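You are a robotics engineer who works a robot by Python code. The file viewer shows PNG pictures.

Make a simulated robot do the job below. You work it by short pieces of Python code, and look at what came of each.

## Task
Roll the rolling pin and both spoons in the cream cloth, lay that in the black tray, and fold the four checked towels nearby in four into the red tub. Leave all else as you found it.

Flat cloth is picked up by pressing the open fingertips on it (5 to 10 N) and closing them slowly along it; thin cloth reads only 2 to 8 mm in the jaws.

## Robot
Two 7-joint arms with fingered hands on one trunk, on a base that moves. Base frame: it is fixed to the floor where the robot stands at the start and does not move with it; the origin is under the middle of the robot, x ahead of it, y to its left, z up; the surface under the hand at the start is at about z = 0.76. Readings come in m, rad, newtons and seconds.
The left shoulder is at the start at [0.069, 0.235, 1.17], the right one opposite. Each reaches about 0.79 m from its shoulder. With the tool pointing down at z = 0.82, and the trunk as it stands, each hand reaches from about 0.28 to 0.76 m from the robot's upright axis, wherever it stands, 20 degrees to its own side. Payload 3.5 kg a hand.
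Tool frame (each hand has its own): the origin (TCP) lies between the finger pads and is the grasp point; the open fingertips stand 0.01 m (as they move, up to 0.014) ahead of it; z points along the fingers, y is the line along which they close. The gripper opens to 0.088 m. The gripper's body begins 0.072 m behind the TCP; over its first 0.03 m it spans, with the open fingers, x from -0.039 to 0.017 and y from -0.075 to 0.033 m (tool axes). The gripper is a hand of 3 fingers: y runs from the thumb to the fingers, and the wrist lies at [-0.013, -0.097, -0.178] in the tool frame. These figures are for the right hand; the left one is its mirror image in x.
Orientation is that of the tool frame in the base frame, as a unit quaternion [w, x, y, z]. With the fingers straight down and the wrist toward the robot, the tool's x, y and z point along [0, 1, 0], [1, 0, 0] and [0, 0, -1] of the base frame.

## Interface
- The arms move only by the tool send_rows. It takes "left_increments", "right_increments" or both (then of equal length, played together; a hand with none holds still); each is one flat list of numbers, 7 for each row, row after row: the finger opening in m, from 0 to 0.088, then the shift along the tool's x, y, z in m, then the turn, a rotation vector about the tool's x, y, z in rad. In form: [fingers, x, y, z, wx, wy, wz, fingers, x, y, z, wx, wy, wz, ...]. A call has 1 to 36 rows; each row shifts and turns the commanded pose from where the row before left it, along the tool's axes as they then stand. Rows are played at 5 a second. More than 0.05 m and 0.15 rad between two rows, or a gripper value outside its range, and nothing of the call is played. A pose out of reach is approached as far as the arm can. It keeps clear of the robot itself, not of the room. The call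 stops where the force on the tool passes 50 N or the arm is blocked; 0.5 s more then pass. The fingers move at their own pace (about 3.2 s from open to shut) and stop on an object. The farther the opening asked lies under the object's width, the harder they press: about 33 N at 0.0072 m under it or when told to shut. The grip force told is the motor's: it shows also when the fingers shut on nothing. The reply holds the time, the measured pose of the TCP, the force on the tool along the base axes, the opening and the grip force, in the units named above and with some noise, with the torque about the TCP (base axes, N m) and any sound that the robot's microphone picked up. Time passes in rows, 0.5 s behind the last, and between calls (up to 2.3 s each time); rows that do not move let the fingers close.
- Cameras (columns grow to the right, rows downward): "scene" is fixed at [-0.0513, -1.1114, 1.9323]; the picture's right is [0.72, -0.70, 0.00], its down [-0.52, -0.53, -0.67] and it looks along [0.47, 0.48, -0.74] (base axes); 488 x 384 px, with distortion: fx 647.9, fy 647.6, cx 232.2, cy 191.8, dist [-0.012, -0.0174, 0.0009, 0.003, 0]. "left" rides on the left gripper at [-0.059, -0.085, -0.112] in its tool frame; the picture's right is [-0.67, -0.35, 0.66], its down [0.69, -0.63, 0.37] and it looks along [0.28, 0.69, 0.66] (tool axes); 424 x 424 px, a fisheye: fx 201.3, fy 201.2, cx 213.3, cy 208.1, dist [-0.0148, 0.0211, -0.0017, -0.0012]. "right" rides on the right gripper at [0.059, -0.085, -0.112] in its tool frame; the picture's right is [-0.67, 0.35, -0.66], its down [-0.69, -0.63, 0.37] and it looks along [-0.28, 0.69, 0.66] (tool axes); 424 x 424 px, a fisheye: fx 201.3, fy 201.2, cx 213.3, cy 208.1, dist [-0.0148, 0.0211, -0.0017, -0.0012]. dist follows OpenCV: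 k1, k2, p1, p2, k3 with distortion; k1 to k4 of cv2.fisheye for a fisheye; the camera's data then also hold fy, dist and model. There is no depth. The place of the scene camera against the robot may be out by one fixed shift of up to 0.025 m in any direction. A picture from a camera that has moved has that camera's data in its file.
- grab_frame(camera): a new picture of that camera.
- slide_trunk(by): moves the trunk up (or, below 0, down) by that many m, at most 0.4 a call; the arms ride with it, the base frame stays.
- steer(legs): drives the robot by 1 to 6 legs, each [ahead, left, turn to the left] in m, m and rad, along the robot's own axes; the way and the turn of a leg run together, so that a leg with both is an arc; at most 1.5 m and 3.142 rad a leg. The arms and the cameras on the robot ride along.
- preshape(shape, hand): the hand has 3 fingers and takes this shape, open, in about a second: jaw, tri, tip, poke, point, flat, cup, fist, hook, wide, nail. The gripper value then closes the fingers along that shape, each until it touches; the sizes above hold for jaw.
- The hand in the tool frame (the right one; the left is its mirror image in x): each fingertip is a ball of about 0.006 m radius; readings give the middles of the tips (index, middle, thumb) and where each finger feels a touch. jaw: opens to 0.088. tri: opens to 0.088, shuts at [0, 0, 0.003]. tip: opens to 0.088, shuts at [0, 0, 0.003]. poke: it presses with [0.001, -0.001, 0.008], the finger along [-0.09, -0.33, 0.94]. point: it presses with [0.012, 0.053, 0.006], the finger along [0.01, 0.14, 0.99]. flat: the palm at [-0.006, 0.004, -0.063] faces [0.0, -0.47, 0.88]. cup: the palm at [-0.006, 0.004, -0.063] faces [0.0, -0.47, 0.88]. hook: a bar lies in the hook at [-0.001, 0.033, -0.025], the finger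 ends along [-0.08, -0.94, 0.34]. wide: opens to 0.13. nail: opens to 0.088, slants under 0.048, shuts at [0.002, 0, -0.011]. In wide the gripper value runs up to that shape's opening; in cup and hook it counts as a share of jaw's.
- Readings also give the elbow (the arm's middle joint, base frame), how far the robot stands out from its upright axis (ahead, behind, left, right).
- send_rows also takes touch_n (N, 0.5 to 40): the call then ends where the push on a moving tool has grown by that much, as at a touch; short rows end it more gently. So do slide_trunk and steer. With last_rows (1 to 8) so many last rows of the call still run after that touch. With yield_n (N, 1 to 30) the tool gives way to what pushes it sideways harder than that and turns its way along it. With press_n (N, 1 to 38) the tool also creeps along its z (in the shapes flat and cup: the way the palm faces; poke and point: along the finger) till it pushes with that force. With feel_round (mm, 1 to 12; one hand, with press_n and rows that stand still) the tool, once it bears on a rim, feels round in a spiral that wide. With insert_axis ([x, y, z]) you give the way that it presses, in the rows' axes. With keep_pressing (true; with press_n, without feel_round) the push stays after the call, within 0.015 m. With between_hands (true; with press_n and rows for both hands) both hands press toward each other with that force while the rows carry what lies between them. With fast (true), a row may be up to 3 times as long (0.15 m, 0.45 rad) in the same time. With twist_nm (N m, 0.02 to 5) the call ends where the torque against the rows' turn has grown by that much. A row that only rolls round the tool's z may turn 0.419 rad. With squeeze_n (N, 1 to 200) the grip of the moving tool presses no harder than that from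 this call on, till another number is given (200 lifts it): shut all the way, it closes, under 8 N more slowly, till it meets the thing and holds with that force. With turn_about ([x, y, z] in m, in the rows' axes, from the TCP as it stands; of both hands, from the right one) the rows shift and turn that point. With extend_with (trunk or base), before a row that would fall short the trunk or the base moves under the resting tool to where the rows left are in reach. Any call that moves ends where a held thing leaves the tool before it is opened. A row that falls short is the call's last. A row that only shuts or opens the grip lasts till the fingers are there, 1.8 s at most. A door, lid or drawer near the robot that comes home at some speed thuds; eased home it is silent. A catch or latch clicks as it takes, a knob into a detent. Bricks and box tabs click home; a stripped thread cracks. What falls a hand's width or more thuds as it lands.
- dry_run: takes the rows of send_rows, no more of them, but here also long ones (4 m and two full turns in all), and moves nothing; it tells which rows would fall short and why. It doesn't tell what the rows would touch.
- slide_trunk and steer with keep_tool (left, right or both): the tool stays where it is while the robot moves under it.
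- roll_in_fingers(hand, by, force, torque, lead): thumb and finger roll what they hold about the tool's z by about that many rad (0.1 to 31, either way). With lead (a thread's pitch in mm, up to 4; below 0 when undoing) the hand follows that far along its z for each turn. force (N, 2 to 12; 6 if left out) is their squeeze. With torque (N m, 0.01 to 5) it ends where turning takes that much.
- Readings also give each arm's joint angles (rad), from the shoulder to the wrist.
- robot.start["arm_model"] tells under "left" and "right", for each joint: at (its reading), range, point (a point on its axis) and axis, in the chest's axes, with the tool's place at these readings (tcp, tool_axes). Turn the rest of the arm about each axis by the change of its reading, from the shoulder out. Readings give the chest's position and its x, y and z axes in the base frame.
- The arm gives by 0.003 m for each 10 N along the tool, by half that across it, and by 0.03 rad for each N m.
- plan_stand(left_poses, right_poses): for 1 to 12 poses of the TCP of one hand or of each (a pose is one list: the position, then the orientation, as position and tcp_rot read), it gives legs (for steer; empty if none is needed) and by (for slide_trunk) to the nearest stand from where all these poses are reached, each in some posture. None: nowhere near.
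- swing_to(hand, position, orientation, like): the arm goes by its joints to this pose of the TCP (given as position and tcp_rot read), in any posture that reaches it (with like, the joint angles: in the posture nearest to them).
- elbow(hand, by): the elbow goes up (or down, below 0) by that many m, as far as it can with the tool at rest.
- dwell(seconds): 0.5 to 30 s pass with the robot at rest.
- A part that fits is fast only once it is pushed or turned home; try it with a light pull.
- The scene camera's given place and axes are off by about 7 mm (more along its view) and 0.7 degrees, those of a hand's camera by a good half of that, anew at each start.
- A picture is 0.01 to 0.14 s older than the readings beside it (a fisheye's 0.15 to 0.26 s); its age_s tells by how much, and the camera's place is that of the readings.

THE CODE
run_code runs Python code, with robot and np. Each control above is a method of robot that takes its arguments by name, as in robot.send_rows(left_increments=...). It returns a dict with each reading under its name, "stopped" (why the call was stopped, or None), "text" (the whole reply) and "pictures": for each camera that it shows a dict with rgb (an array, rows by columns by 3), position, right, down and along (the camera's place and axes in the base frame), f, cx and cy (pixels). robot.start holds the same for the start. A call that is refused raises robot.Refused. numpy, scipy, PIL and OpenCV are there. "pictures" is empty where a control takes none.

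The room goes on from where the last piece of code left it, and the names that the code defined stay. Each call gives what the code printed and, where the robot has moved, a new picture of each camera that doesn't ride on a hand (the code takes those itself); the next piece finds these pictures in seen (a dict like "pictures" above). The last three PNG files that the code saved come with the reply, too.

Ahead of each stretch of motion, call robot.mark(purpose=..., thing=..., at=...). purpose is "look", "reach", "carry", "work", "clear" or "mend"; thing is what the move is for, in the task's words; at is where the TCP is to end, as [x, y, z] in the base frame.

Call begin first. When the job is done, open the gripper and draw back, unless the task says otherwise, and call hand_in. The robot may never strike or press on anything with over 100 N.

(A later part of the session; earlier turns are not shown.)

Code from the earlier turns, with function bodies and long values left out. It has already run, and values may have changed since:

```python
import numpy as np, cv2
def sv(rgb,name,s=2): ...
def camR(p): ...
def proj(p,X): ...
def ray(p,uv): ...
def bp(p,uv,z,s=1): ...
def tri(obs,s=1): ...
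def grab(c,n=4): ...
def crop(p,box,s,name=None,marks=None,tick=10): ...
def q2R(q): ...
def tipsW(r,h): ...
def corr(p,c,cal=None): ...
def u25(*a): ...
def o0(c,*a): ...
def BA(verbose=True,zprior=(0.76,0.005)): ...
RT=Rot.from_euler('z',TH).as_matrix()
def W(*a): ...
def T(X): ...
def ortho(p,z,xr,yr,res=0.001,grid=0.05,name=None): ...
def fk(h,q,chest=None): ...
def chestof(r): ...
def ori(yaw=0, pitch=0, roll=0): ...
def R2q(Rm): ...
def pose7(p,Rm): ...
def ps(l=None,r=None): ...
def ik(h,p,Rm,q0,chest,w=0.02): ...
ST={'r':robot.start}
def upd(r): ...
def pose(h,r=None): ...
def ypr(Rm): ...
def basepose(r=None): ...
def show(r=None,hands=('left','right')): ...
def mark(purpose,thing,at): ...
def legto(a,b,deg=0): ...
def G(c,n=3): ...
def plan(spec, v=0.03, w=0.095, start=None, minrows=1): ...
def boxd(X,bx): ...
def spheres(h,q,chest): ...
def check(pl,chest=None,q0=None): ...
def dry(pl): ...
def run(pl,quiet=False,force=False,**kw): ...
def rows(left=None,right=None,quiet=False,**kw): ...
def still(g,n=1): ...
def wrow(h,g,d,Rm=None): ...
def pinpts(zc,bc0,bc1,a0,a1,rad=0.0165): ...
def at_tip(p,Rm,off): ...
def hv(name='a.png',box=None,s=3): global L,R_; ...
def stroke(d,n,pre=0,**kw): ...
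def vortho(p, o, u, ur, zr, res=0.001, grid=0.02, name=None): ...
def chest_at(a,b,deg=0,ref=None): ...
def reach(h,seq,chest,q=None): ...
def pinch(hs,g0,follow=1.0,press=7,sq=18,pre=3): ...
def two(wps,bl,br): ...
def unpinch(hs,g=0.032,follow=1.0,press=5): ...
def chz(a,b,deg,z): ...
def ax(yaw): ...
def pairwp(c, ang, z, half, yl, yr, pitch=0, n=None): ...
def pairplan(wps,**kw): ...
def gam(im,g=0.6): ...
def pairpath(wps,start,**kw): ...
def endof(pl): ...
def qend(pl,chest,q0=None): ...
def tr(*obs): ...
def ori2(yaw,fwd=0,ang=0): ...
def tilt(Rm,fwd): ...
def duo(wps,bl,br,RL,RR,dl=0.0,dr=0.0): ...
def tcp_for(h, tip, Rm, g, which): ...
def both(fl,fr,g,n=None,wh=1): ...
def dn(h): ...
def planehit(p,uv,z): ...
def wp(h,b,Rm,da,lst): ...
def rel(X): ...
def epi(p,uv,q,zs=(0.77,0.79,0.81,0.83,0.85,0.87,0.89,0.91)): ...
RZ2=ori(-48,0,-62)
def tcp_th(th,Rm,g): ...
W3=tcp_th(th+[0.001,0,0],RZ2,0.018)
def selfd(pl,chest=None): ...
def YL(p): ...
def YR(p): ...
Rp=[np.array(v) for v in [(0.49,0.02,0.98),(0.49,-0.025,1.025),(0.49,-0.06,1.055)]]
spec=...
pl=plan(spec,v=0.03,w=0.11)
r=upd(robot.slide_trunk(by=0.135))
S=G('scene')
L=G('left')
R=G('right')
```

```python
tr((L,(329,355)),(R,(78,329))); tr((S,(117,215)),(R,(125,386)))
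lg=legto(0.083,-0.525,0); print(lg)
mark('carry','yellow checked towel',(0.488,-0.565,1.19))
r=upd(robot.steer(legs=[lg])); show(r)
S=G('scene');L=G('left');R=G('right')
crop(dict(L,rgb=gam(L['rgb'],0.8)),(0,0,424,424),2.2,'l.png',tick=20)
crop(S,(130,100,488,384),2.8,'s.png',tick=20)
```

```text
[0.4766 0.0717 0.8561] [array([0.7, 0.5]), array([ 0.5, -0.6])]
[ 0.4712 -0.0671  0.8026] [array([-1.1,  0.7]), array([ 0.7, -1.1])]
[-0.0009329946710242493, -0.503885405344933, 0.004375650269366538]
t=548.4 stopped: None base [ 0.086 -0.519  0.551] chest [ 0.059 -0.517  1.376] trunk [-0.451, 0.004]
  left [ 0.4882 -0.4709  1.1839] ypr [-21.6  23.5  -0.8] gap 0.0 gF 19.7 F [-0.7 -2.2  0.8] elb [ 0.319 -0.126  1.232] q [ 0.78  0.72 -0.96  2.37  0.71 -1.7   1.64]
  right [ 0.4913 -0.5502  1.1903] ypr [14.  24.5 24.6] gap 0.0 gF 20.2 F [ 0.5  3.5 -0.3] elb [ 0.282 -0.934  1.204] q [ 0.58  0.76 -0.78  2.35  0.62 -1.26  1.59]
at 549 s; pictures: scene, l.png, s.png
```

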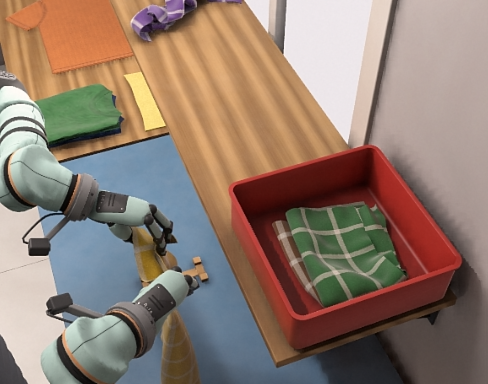

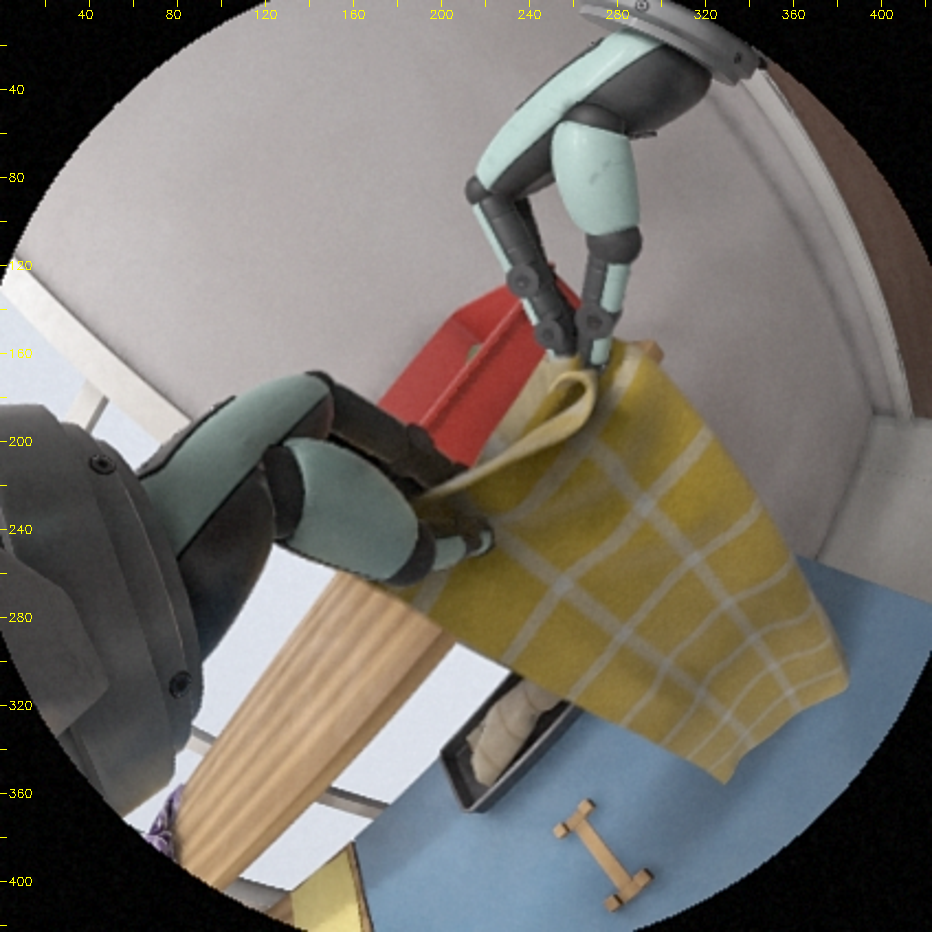

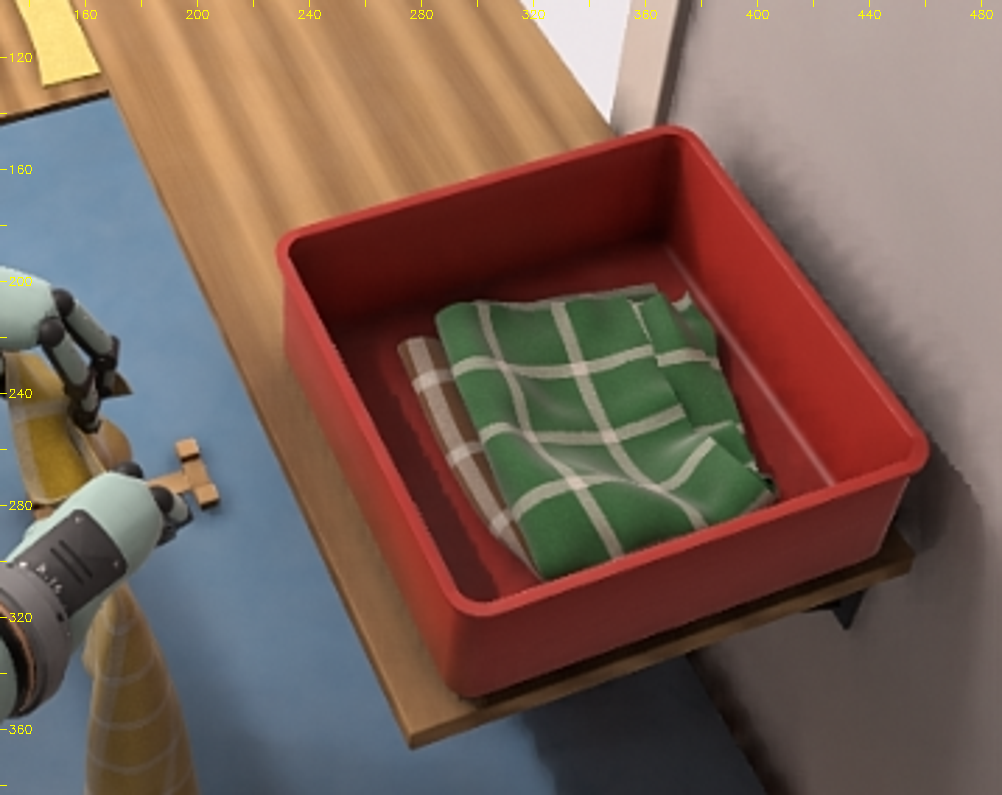

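```python
def pairY(wps,cb,dz=-0.014,half=0.0395):
    return {'left':[((a,cb+half,z+dz/2),YL(t),0)+tuple(x) for a,z,t,*x in wps],'right':[((a,cb-half,z-dz/2),YR(t),0)+tuple(x) for a,z,t,*x in wps]}
cb=-0.538
pl=plan(pairY([(0.525,1.32,38),(0.57,1.43,50),(0.66,1.445,50),(0.755,1.43,50)],cb),v=0.03)
check(pl); selfd(pl); print(dry(pl))
pl2=plan(pairY([(0.525,1.32,38),(0.57,1.43,50),(0.66,1.445,50),(0.755,1.43,50),(0.80,1.37,45),(0.83,1.315,45),(0.76,1.27,30),(0.70,1.22,15),(0.675,1.18,10)],cb),v=0.03)
check(pl2); selfd(pl2); print(dry(pl2))
```

```text
left rows 15 ikerr 0.0000 q [ 1.39  0.56 -0.84  1.38  0.64 -0.95  1.03] {}
right rows 15 ikerr 0.0000 q [ 1.27  0.72 -0.7   1.39  0.95 -0.64  0.84] {}
[(0.05, 'finger', 'finger', 0), (0.05, 'finger', 'finger', 2), (0.05, 'finger', 'finger', 4)] (0.05, 'finger', 'finger', 14)
every row is in reach
left rows 27 ikerr 0.0000 q [ 1.19  0.55 -1.03  1.41  1.13 -1.14  1.11] {'tubN': (0.044, 'wrist', 27), 'tubL': (0.048, 'wrist', 27)}
right rows 27 ikerr 0.0000 q [ 1.05  0.75 -0.93  1.5   1.29 -0.87  1.08] {'tubN': (0.038, 'wrist', 27), 'tubR': (0.038, 'wrist', 27)}
[(0.05, 'finger', 'finger', 0), (0.05, 'finger', 'finger', 2), (0.05, 'finger', 'finger', 4)] (0.05, 'finger', 'finger', 26)
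every row is in reach
at 550 s; pictures: scene
```

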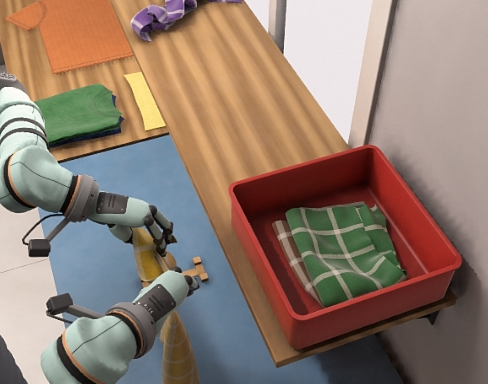

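```python
mark('carry','yellow checked towel',(0.755,cb,1.43))
pl=plan(pairY([(0.525,1.32,38),(0.57,1.43,50),(0.66,1.445,50),(0.755,1.43,50)],cb),v=0.026)
r=run(pl)
S=G('scene');L=G('left');R=G('right')
crop(dict(L,rgb=gam(L['rgb'],0.8)),(160,130,424,424),3.3,'l.png',tick=20)
crop(R,(0,130,264,424),3.3,'r.png',tick=20)
crop(S,(200,80,488,384),3.2,'s.png',tick=20)
```

```text
t=553.7 stopped: None base [ 0.086 -0.519  0.551] chest [ 0.061 -0.521  1.376] trunk [-0.451, 0.004]
  left [ 0.7545 -0.5035  1.4241] ypr [-29.5  45.8  12.1] gap 0.0 gF 20.5 F [-1.5 -1.5 -0.8] elb [ 0.407 -0.214  1.377] q [ 1.39  0.57 -0.82  1.4   0.65 -0.98  1.03]
  right [ 0.7551 -0.581   1.4381] ypr [18.4 48.4 16.1] gap 0.0 gF 20.1 F [-3.5  4.2 -0.4] elb [ 0.395 -0.873  1.36 ] q [ 1.26  0.72 -0.68  1.41  0.96 -0.68  0.85]
  > left joints allow a turn about the tool's z of: [0.524, -1.92]
  > right joints allow a turn about the tool's z of: [2.269, -0.175]
at 554 s; pictures: scene, l.png, r.png, s.png
```

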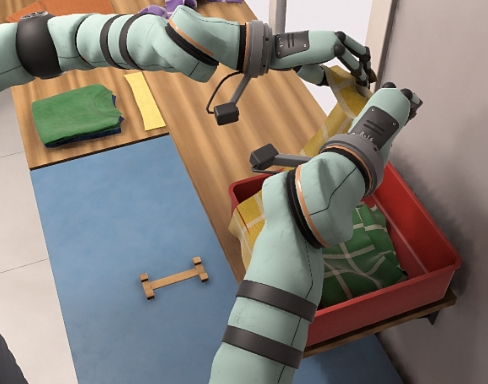

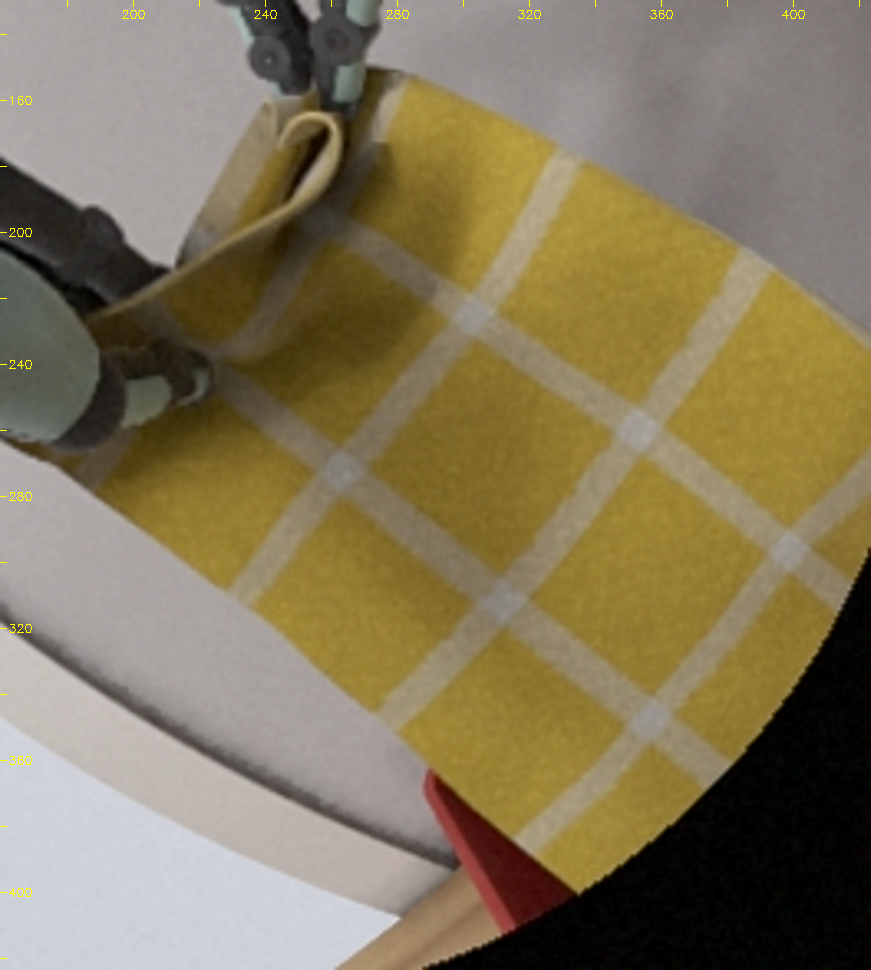

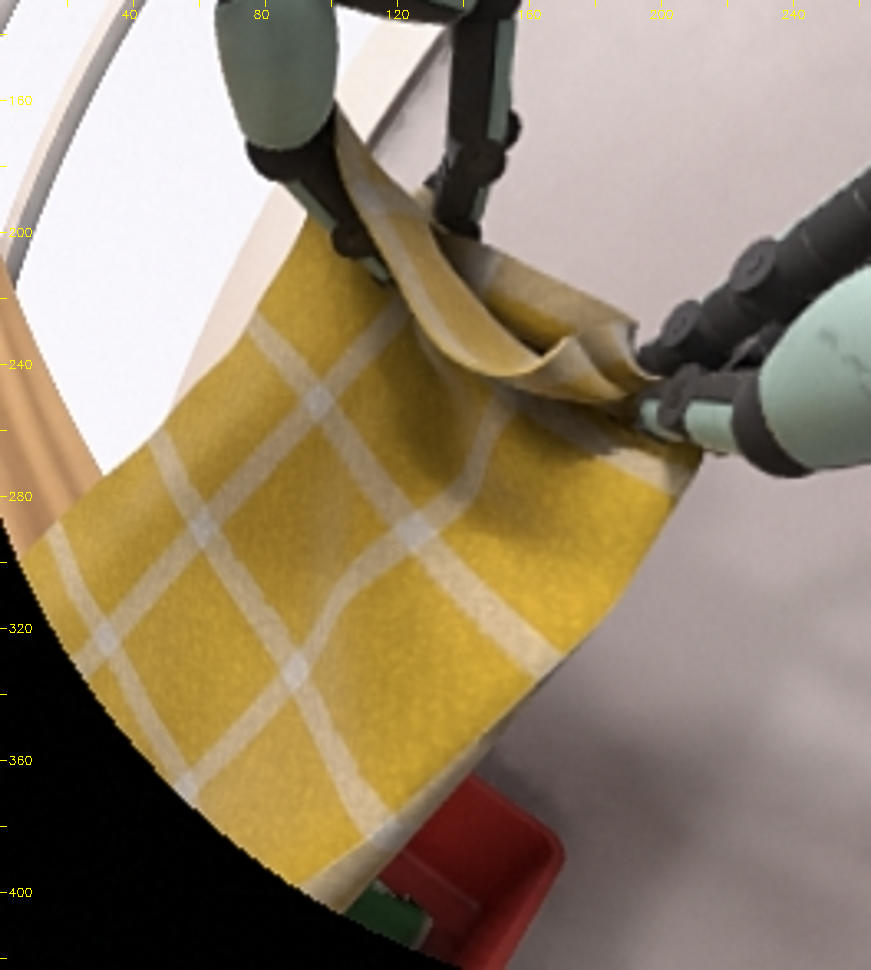

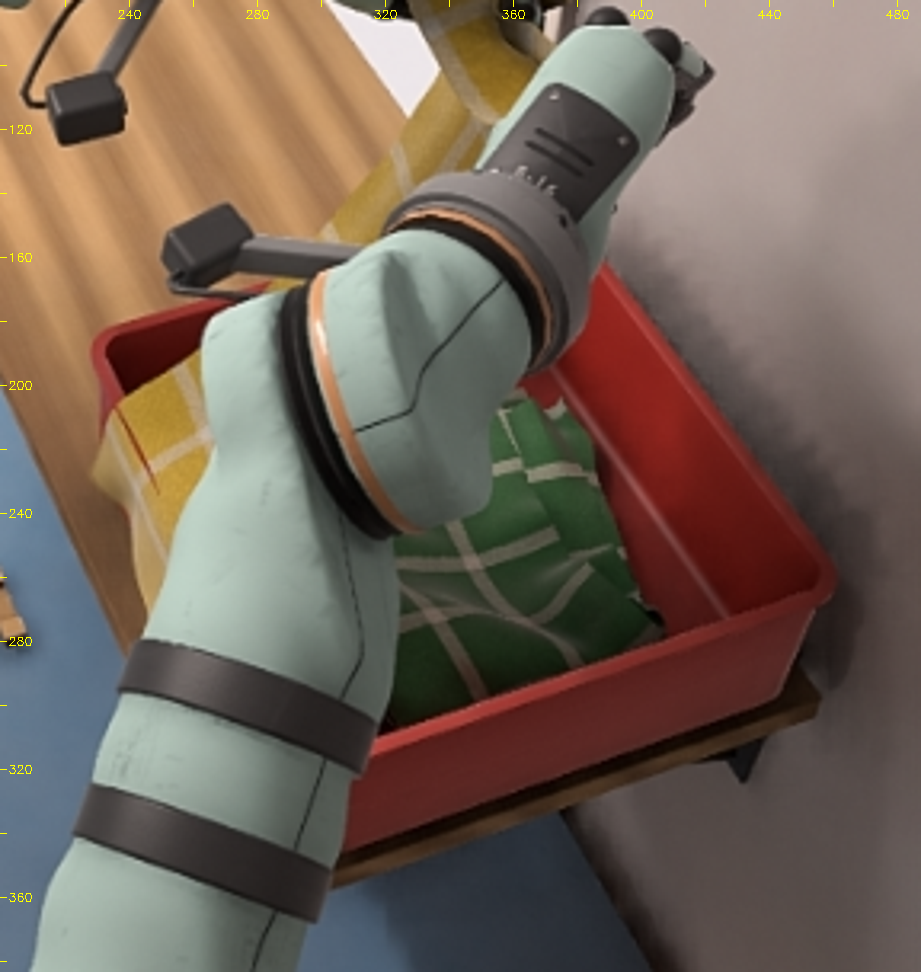

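```python
S0=S
mark('carry','yellow checked towel',(0.725,cb,1.49))
pl=plan(pairY([(0.725,1.49,42)],cb),v=0.012)
r=run(pl)
S=G('scene');L=G('left');R=G('right')
crop(S,(200,80,488,384),3.2,'s.png',tick=20)
crop(dict(L,rgb=gam(L['rgb'],0.8)),(160,130,424,424),3.3,'l.png',tick=20)
crop(R,(0,130,264,424),3.3,'r.png',tick=20)
def tubshift(A,B):
    a=cv2.cvtColor(A['rgb'][235:345,390:470],cv2.COLOR_RGB2GRAY).astype(np.float32); b=cv2.cvtColor(B['rgb'][235:345,390:470],cv2.COLOR_RGB2GRAY).astype(np.float32)
    return np.round(cv2.phaseCorrelate(a,b)[0],2)
print(tubshift(S0,S))
```

```text
t=555.6 stopped: None base [ 0.086 -0.519  0.551] chest [ 0.06  -0.521  1.376] trunk [-0.451, 0.004]
  left [ 0.7248 -0.499   1.4822] ypr [-26.4  39.2   7.3] gap 0.0 gF 19.6 F [-1.3 -2.8 -0.9] elb [ 0.406 -0.214  1.425] q [ 1.53  0.61 -0.78  1.41  1.   -1.2   0.99]
  right [ 0.7249 -0.5768  1.4974] ypr [16.  41.3 19.6] gap 0.0 gF 19.9 F [-0.8  5.8 -1.8] elb [ 0.397 -0.873  1.41 ] q [ 1.42  0.77 -0.68  1.43  1.22 -0.94  0.95]
  > left joints allow a turn about the tool's z of: [1.396, -1.745]
  > right joints allow a turn about the tool's z of: [1.92, -1.396]
[-0.11  0.04]
at 556 s; pictures: scene, s.png, l.png, r.png
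```

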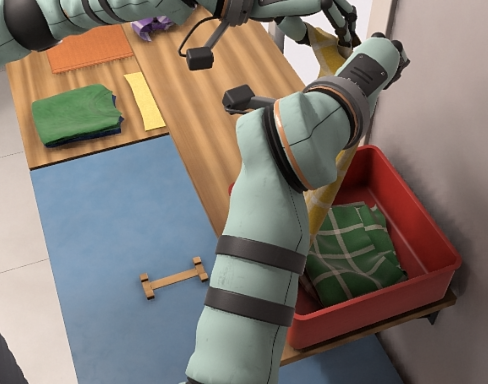

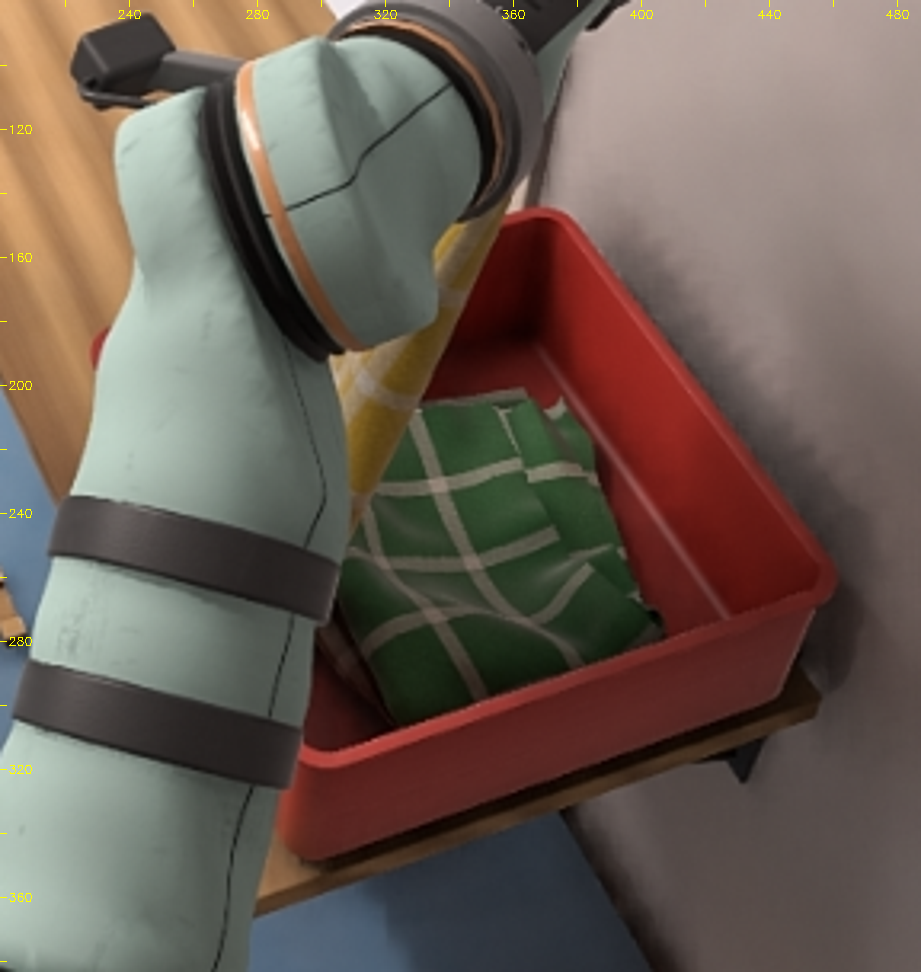

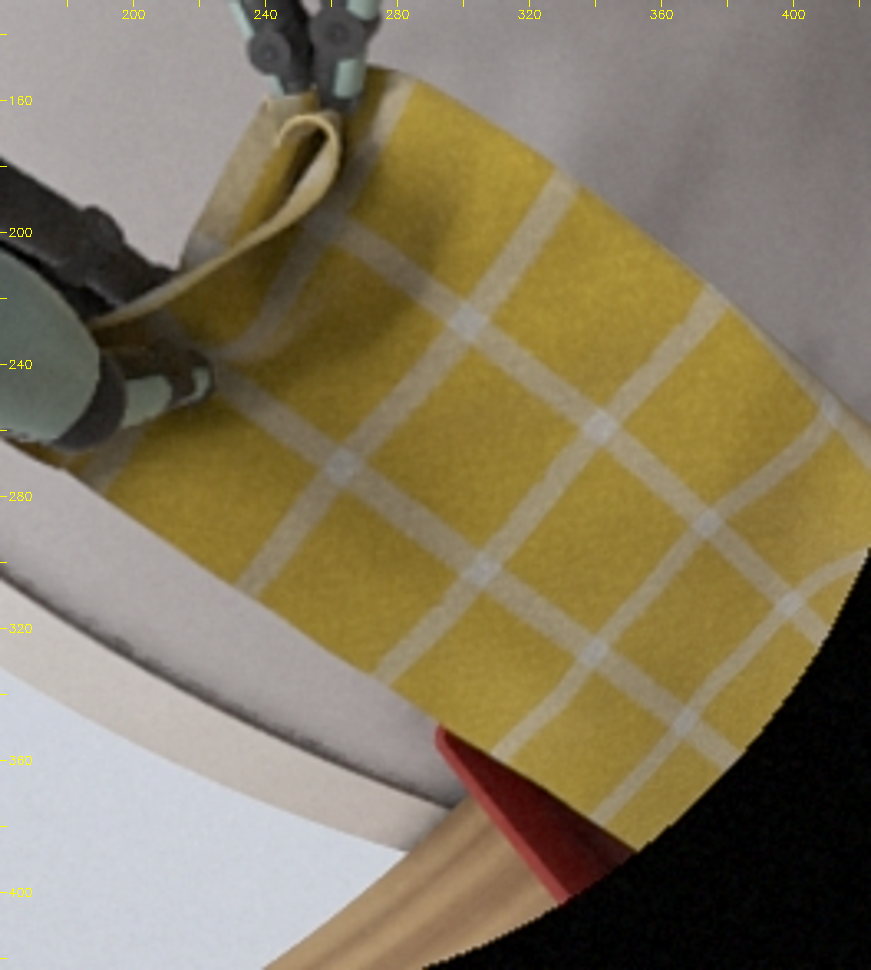

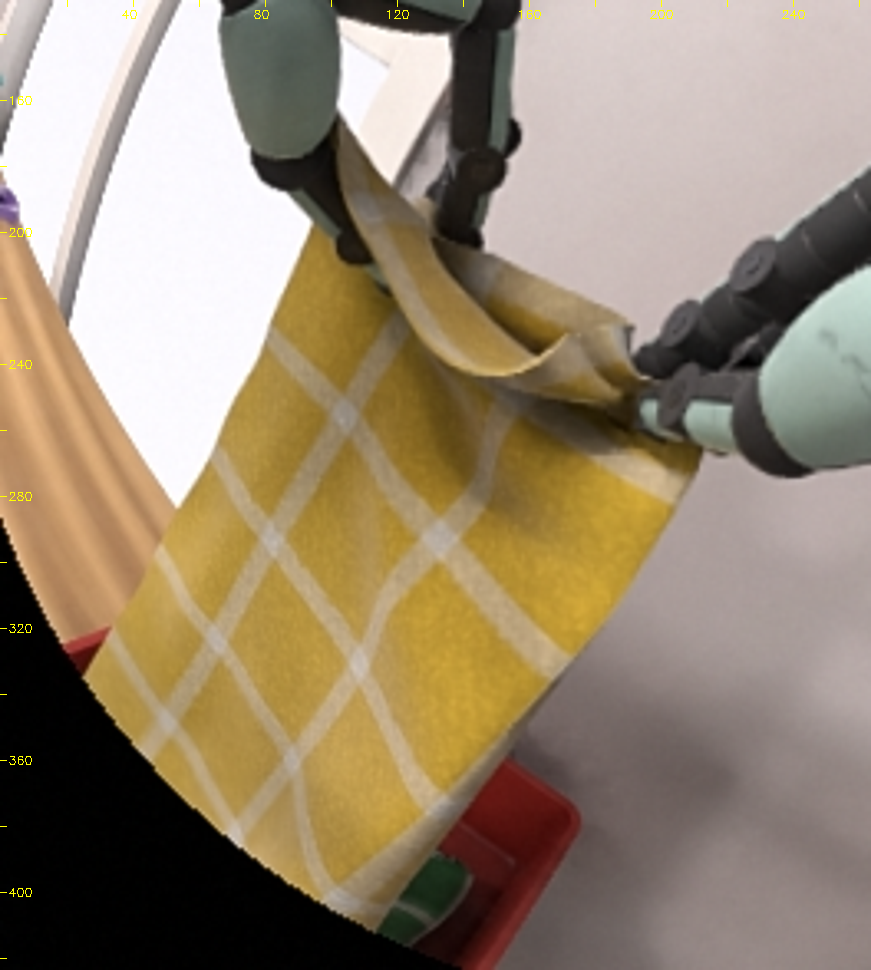

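```python
pl=plan(pairY([(0.725,1.49,14)],cb),v=0.012); check(pl)
r=run(pl)
S=G('scene');L=G('left');R=G('right')
crop(S,(200,80,488,384),3.2,'s.png',tick=20)
crop(dict(L,rgb=gam(L['rgb'],0.8)),(240,200,424,424),4.4,'l.png',tick=20)
crop(R,(20,220,204,424),4.8,'r.png',tick=20)
print(tubshift(S0,S))
```

```text
left rows 6 ikerr 0.0000 q [ 1.77  0.42 -0.68  0.79  1.53 -1.54  0.79] {}
right rows 6 ikerr 0.0000 q [ 1.65  0.64 -0.68  0.95  1.75 -1.4   0.93] {}
t=558.1 stopped: None base [ 0.086 -0.519  0.551] chest [ 0.061 -0.521  1.376] trunk [-0.451, 0.004]
  left [ 0.7257 -0.4984  1.4842] ypr [-20.6  13.   -5.6] gap 0.0 gF 19.4 F [ 0.1 -5.2 -0.8] elb [ 0.403 -0.284  1.487] q [ 1.78  0.45 -0.72  0.81  1.58 -1.53  0.79]
  right [ 0.7245 -0.5777  1.4968] ypr [12.2 13.8 27.4] gap 0.0 gF 19.9 F [-0.8  4.2 -0.6] elb [ 0.404 -0.822  1.47 ] q [ 1.66  0.66 -0.74  0.98  1.78 -1.37  0.95]
  > left joints allow a turn about the tool's z of: [0.524, -0.873]
  > right joints allow a turn about the tool's z of: [0.873, -0.698]
[-0.1   0.06]
at 558 s; pictures: scene, s.png, l.png, r.png
```

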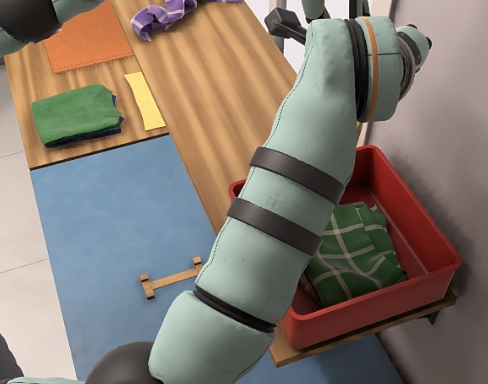

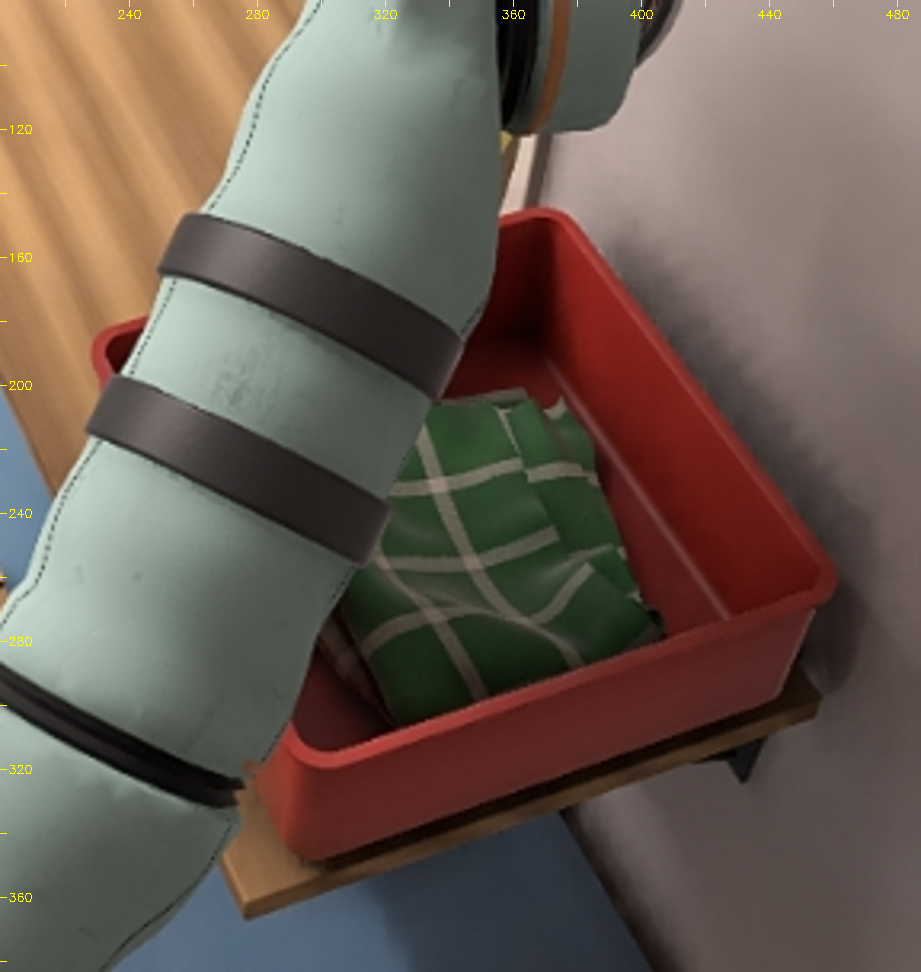

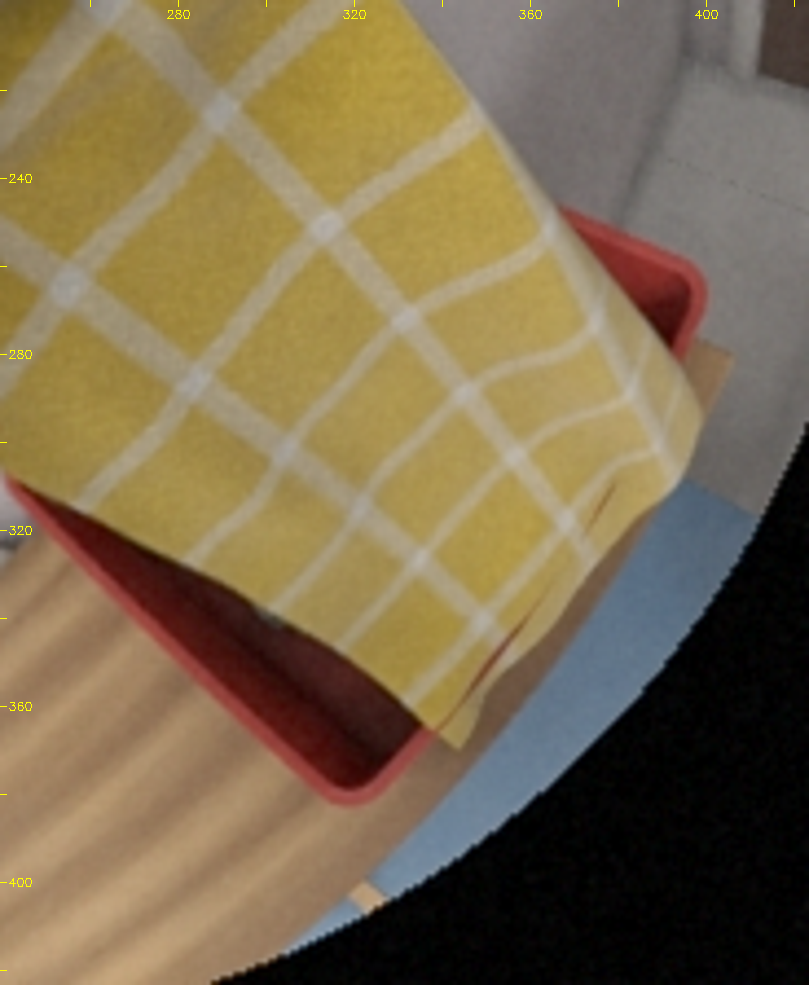

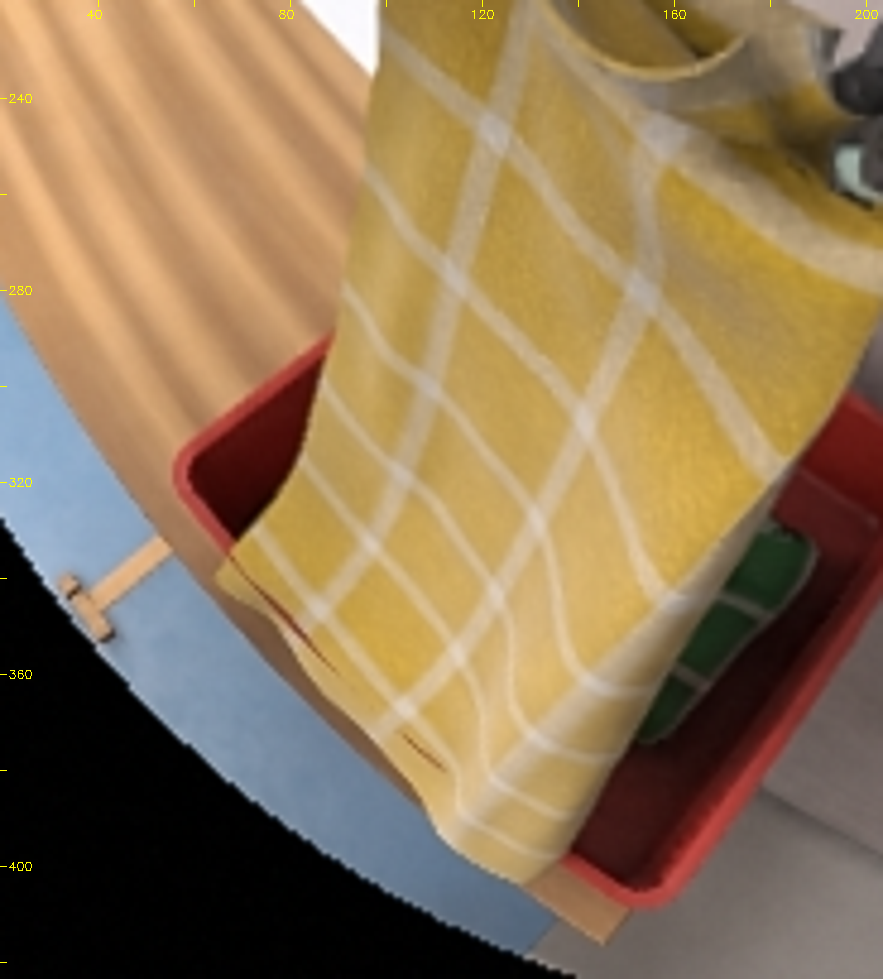

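```python
mark('carry','yellow checked towel',(0.68,cb,1.575))
pl=plan(pairY([(0.70,1.535,17),(0.68,1.575,20)],cb),v=0.014); check(pl)
r=run(pl)
r=upd(robot.dwell(seconds=0.5))
S=G('scene');L=G('left');R=G('right')
crop(S,(200,80,488,384),3.2,'s.png',tick=20)
crop(dict(L,rgb=gam(L['rgb'],0.8)),(240,200,424,424),4.4,'l.png',tick=20)
crop(R,(20,220,204,424),4.8,'r.png',tick=20)
print(tubshift(S0,S))
```

```text
left rows 7 ikerr 0.0000 q [ 1.88  0.52 -0.71  0.96  1.61 -1.65  0.93] {}
right rows 7 ikerr 0.0000 q [ 1.78  0.74 -0.72  1.08  1.81 -1.45  1.05] {}
t=560.1 stopped: None base [ 0.086 -0.519  0.551] chest [ 0.06  -0.521  1.376] trunk [-0.451, 0.004]
  left [ 0.6783 -0.4983  1.5675] ypr [-20.7  18.8  -2.7] gap 0.0 gF 19.7 F [ 1.9 -2.  -0.5] elb [ 0.39  -0.267  1.521] q [ 1.87  0.54 -0.7   0.99  1.61 -1.66  0.96]
  right [ 0.6794 -0.5763  1.5826] ypr [12.3 19.3 25.3] gap 0.0 gF 19.6 F [ 1.3  3.5 -0.6] elb [ 0.389 -0.832  1.511] q [ 1.79  0.74 -0.72  1.09  1.8  -1.47  1.07]
  > left joints allow a turn about the tool's z of: [0.698, -1.047]
  > right joints allow a turn about the tool's z of: [1.047, -0.873]
[-0.11  0.1 ]
at 561 s; pictures: scene, s.png, l.png, r.png
```

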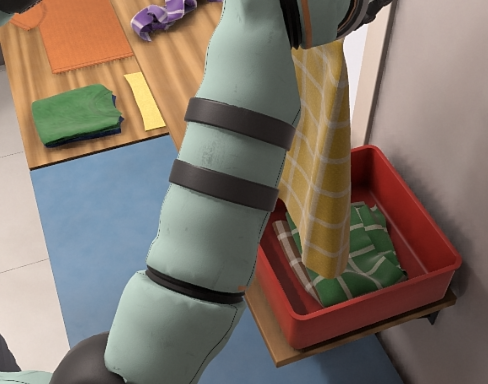

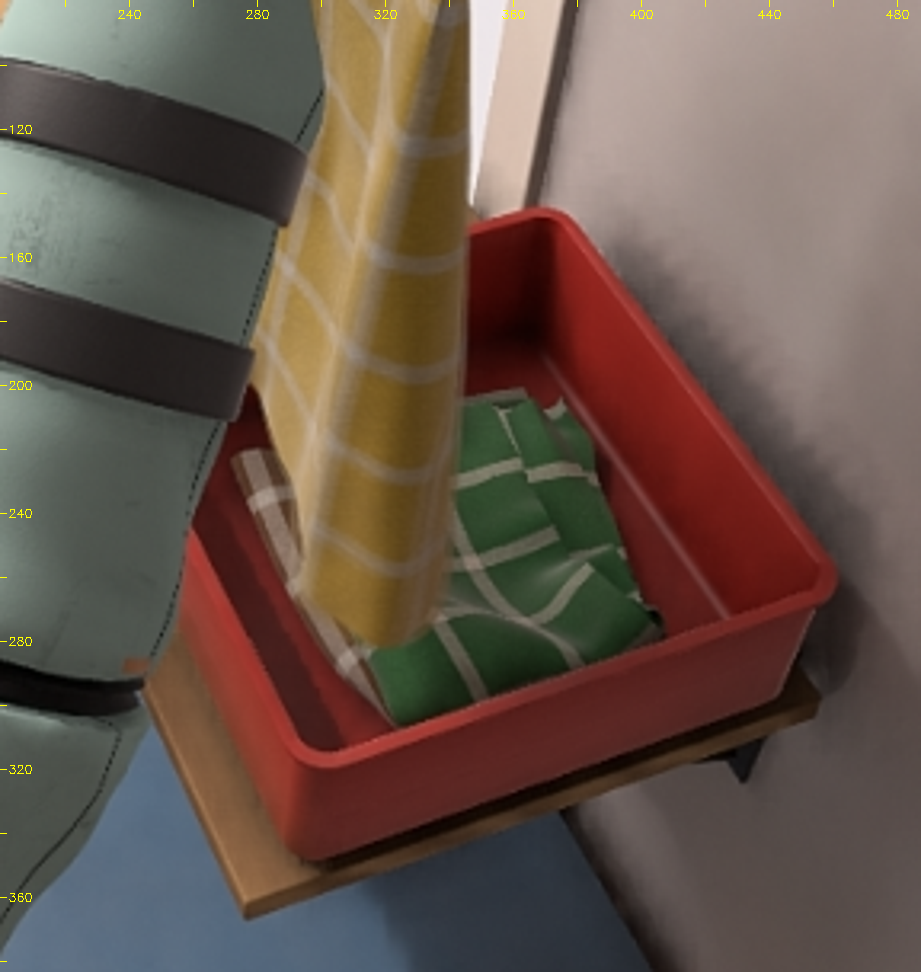

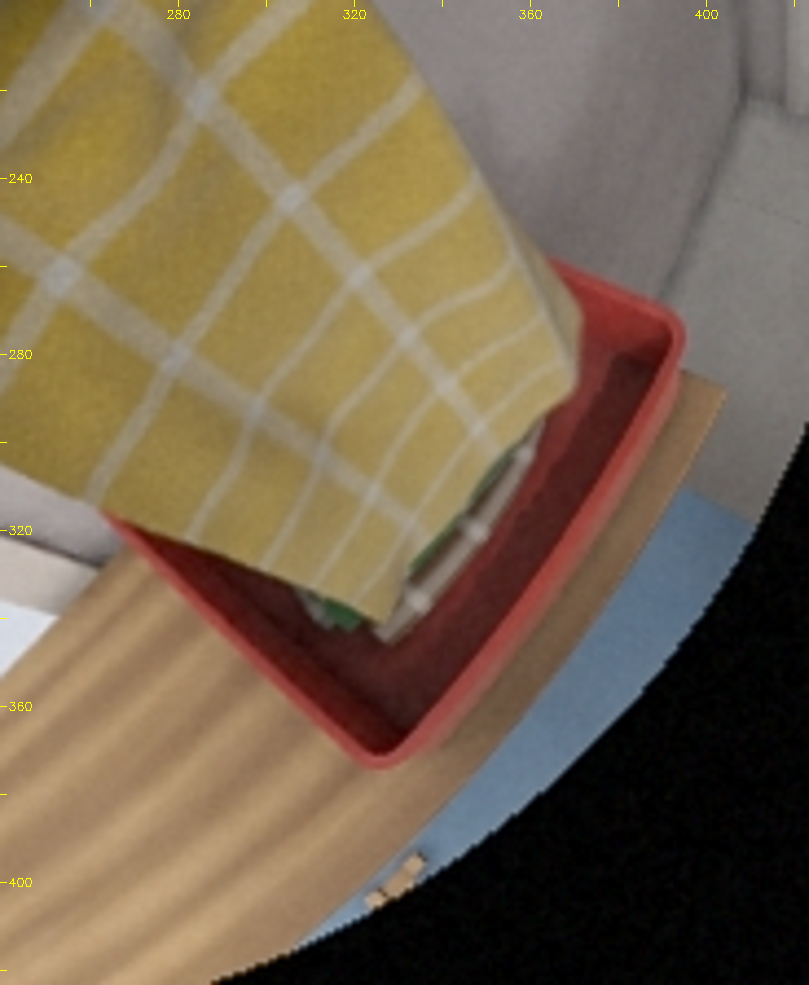

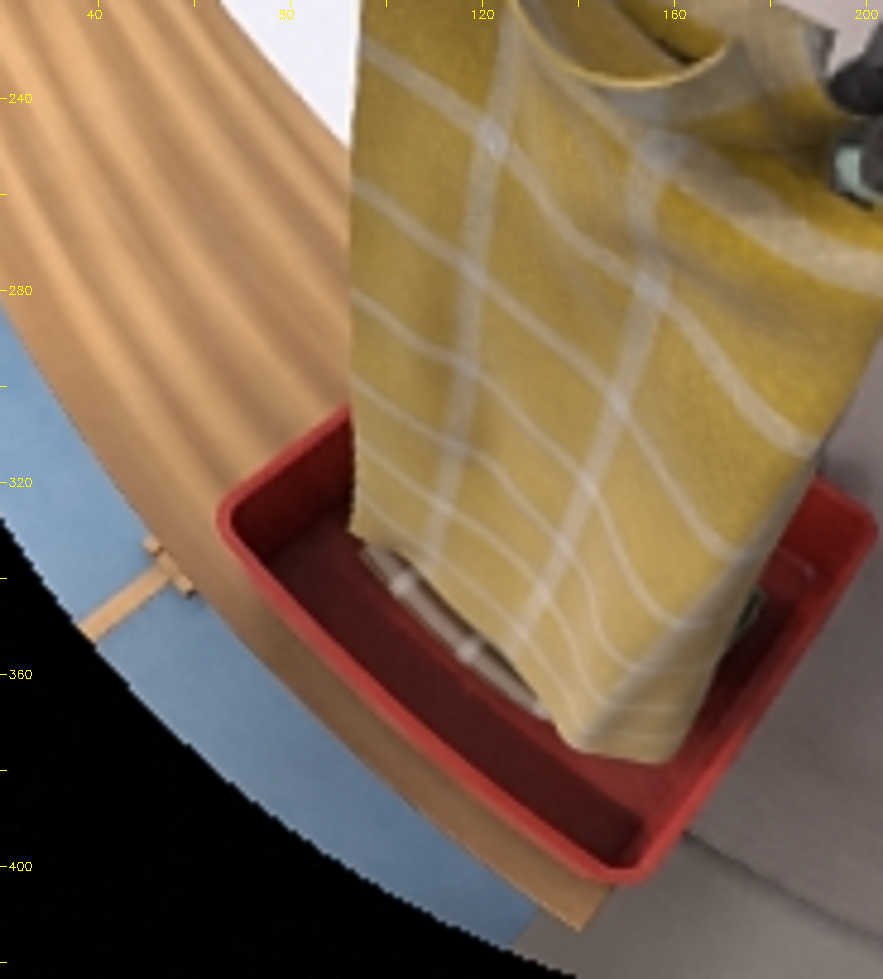

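```python
tr((L,(327,341)),(R,(93,330)))
tr((L,(370,289)),(R,(141,375)),(S,(295,269)))
tr((R,(158,378)),(S,(322,281)))
for z_ in (1.19,1.21,1.23): print(planehit(S,(338,270),z_),planehit(S,(322,281),z_),planehit(S,(295,269),z_))
print('green near edge',[planehit(S,uv,1.14) for uv in [(287,210),(303,255),(322,305)]],'brown',[planehit(S,uv,1.12) for uv in [(272,223),(290,263),(308,290)]])
tr((L,(327,345)),(S,(272,223)),(R,(95,334)))
tr((L,(348,320)),(S,(292,262)),(R,(117,356)))
```

```text
[ 0.664  -0.4626  1.233 ] [array([0.6, 0.2]), array([ 0.3, -0.5])]
[ 0.6569 -0.5942  1.2103] [array([1.4, 0.8]), array([-2.9,  1.7]), array([ 8., -2.])]
[ 0.6753 -0.626   1.2145] [array([-2. ,  1.6]), array([ 4.3, -1. ])]
[ 0.707 -0.603  1.19 ] [ 0.679 -0.611  1.19 ] [ 0.653 -0.581  1.19 ]
[ 0.699 -0.615  1.21 ] [ 0.671 -0.623  1.21 ] [ 0.646 -0.593  1.21 ]
[ 0.69  -0.626  1.23 ] [ 0.663 -0.635  1.23 ] [ 0.639 -0.606  1.23 ]
green near edge [array([ 0.705, -0.442,  1.14 ]), array([ 0.692, -0.531,  1.14 ]), array([ 0.681, -0.619,  1.14 ])] brown [array([ 0.679, -0.443,  1.12 ]), array([ 0.675, -0.525,  1.12 ]), array([ 0.68 , -0.578,  1.12 ])]
[ 0.6853 -0.4407  1.1177] [array([1.6, 1.8]), array([ 2.7, -1.3]), array([ 0.7, -0.1])]
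[ 0.6844 -0.5199  1.1143] [array([1.6, 1.3]), array([ 2.3, -0.9]), array([ 0.5, -0.4])]
at 561 s; pictures: none, as the robot has not moved
```

```python
cb=-0.529
mark('work','yellow checked towel',(0.82,cb,1.35))
pl=plan(pairY([(0.667,1.525,20),(0.648,1.495,20,2),(0.652,1.478,20,2),(0.72,1.468,24),(0.785,1.42,30),(0.82,1.352,35)],cb),v=0.02); check(pl)
r=run(pl)
S=G('scene');L=G('left');R=G('right')
crop(S,(200,100,488,384),3.2,'s.png',tick=20)
crop(dict(L,rgb=gam(L['rgb'],0.8)),(180,140,424,424),3.4,'l.png',tick=20)
crop(R,(0,160,244,424),3.6,'r.png',tick=20)
print(tubshift(S0,S))
```

```text
left rows 18 ikerr 0.0000 q [ 1.47  0.39 -0.86  0.82  1.01 -0.76  0.59] {'wall': (0.039, 'finger', 18)}
right rows 18 ikerr 0.0000 q [ 1.38  0.49 -0.73  0.83  1.41 -0.65  0.38] {'wall': (0.034, 'finger', 18)}
t=565.3 stopped: None base [ 0.086 -0.519  0.551] chest [ 0.061 -0.521  1.377] trunk [-0.451, 0.004]
  left [ 0.8208 -0.4896  1.3459] ypr [-24.   32.5   3.6] gap 0.0 gF 19.8 F [ 0.1 -1.5  0.2] elb [ 0.415 -0.27   1.381] q [ 1.45  0.39 -0.82  0.85  0.99 -0.79  0.58]
  right [ 0.8208 -0.5681  1.3583] ypr [14.9 34.  21.5] gap 0.0 gF 19.8 F [-2.1  6.3  0.4] elb [ 0.416 -0.799  1.369] q [ 1.37  0.48 -0.7   0.84  1.37 -0.68  0.39]
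  > left joints allow a turn about the tool's z of: [0.175, -1.047]
  > right joints allow a turn about the tool's z of: [0.0, 0.0]
[-0.02  0.13]
at 565 s; pictures: scene, s.png, l.png, r.png
```

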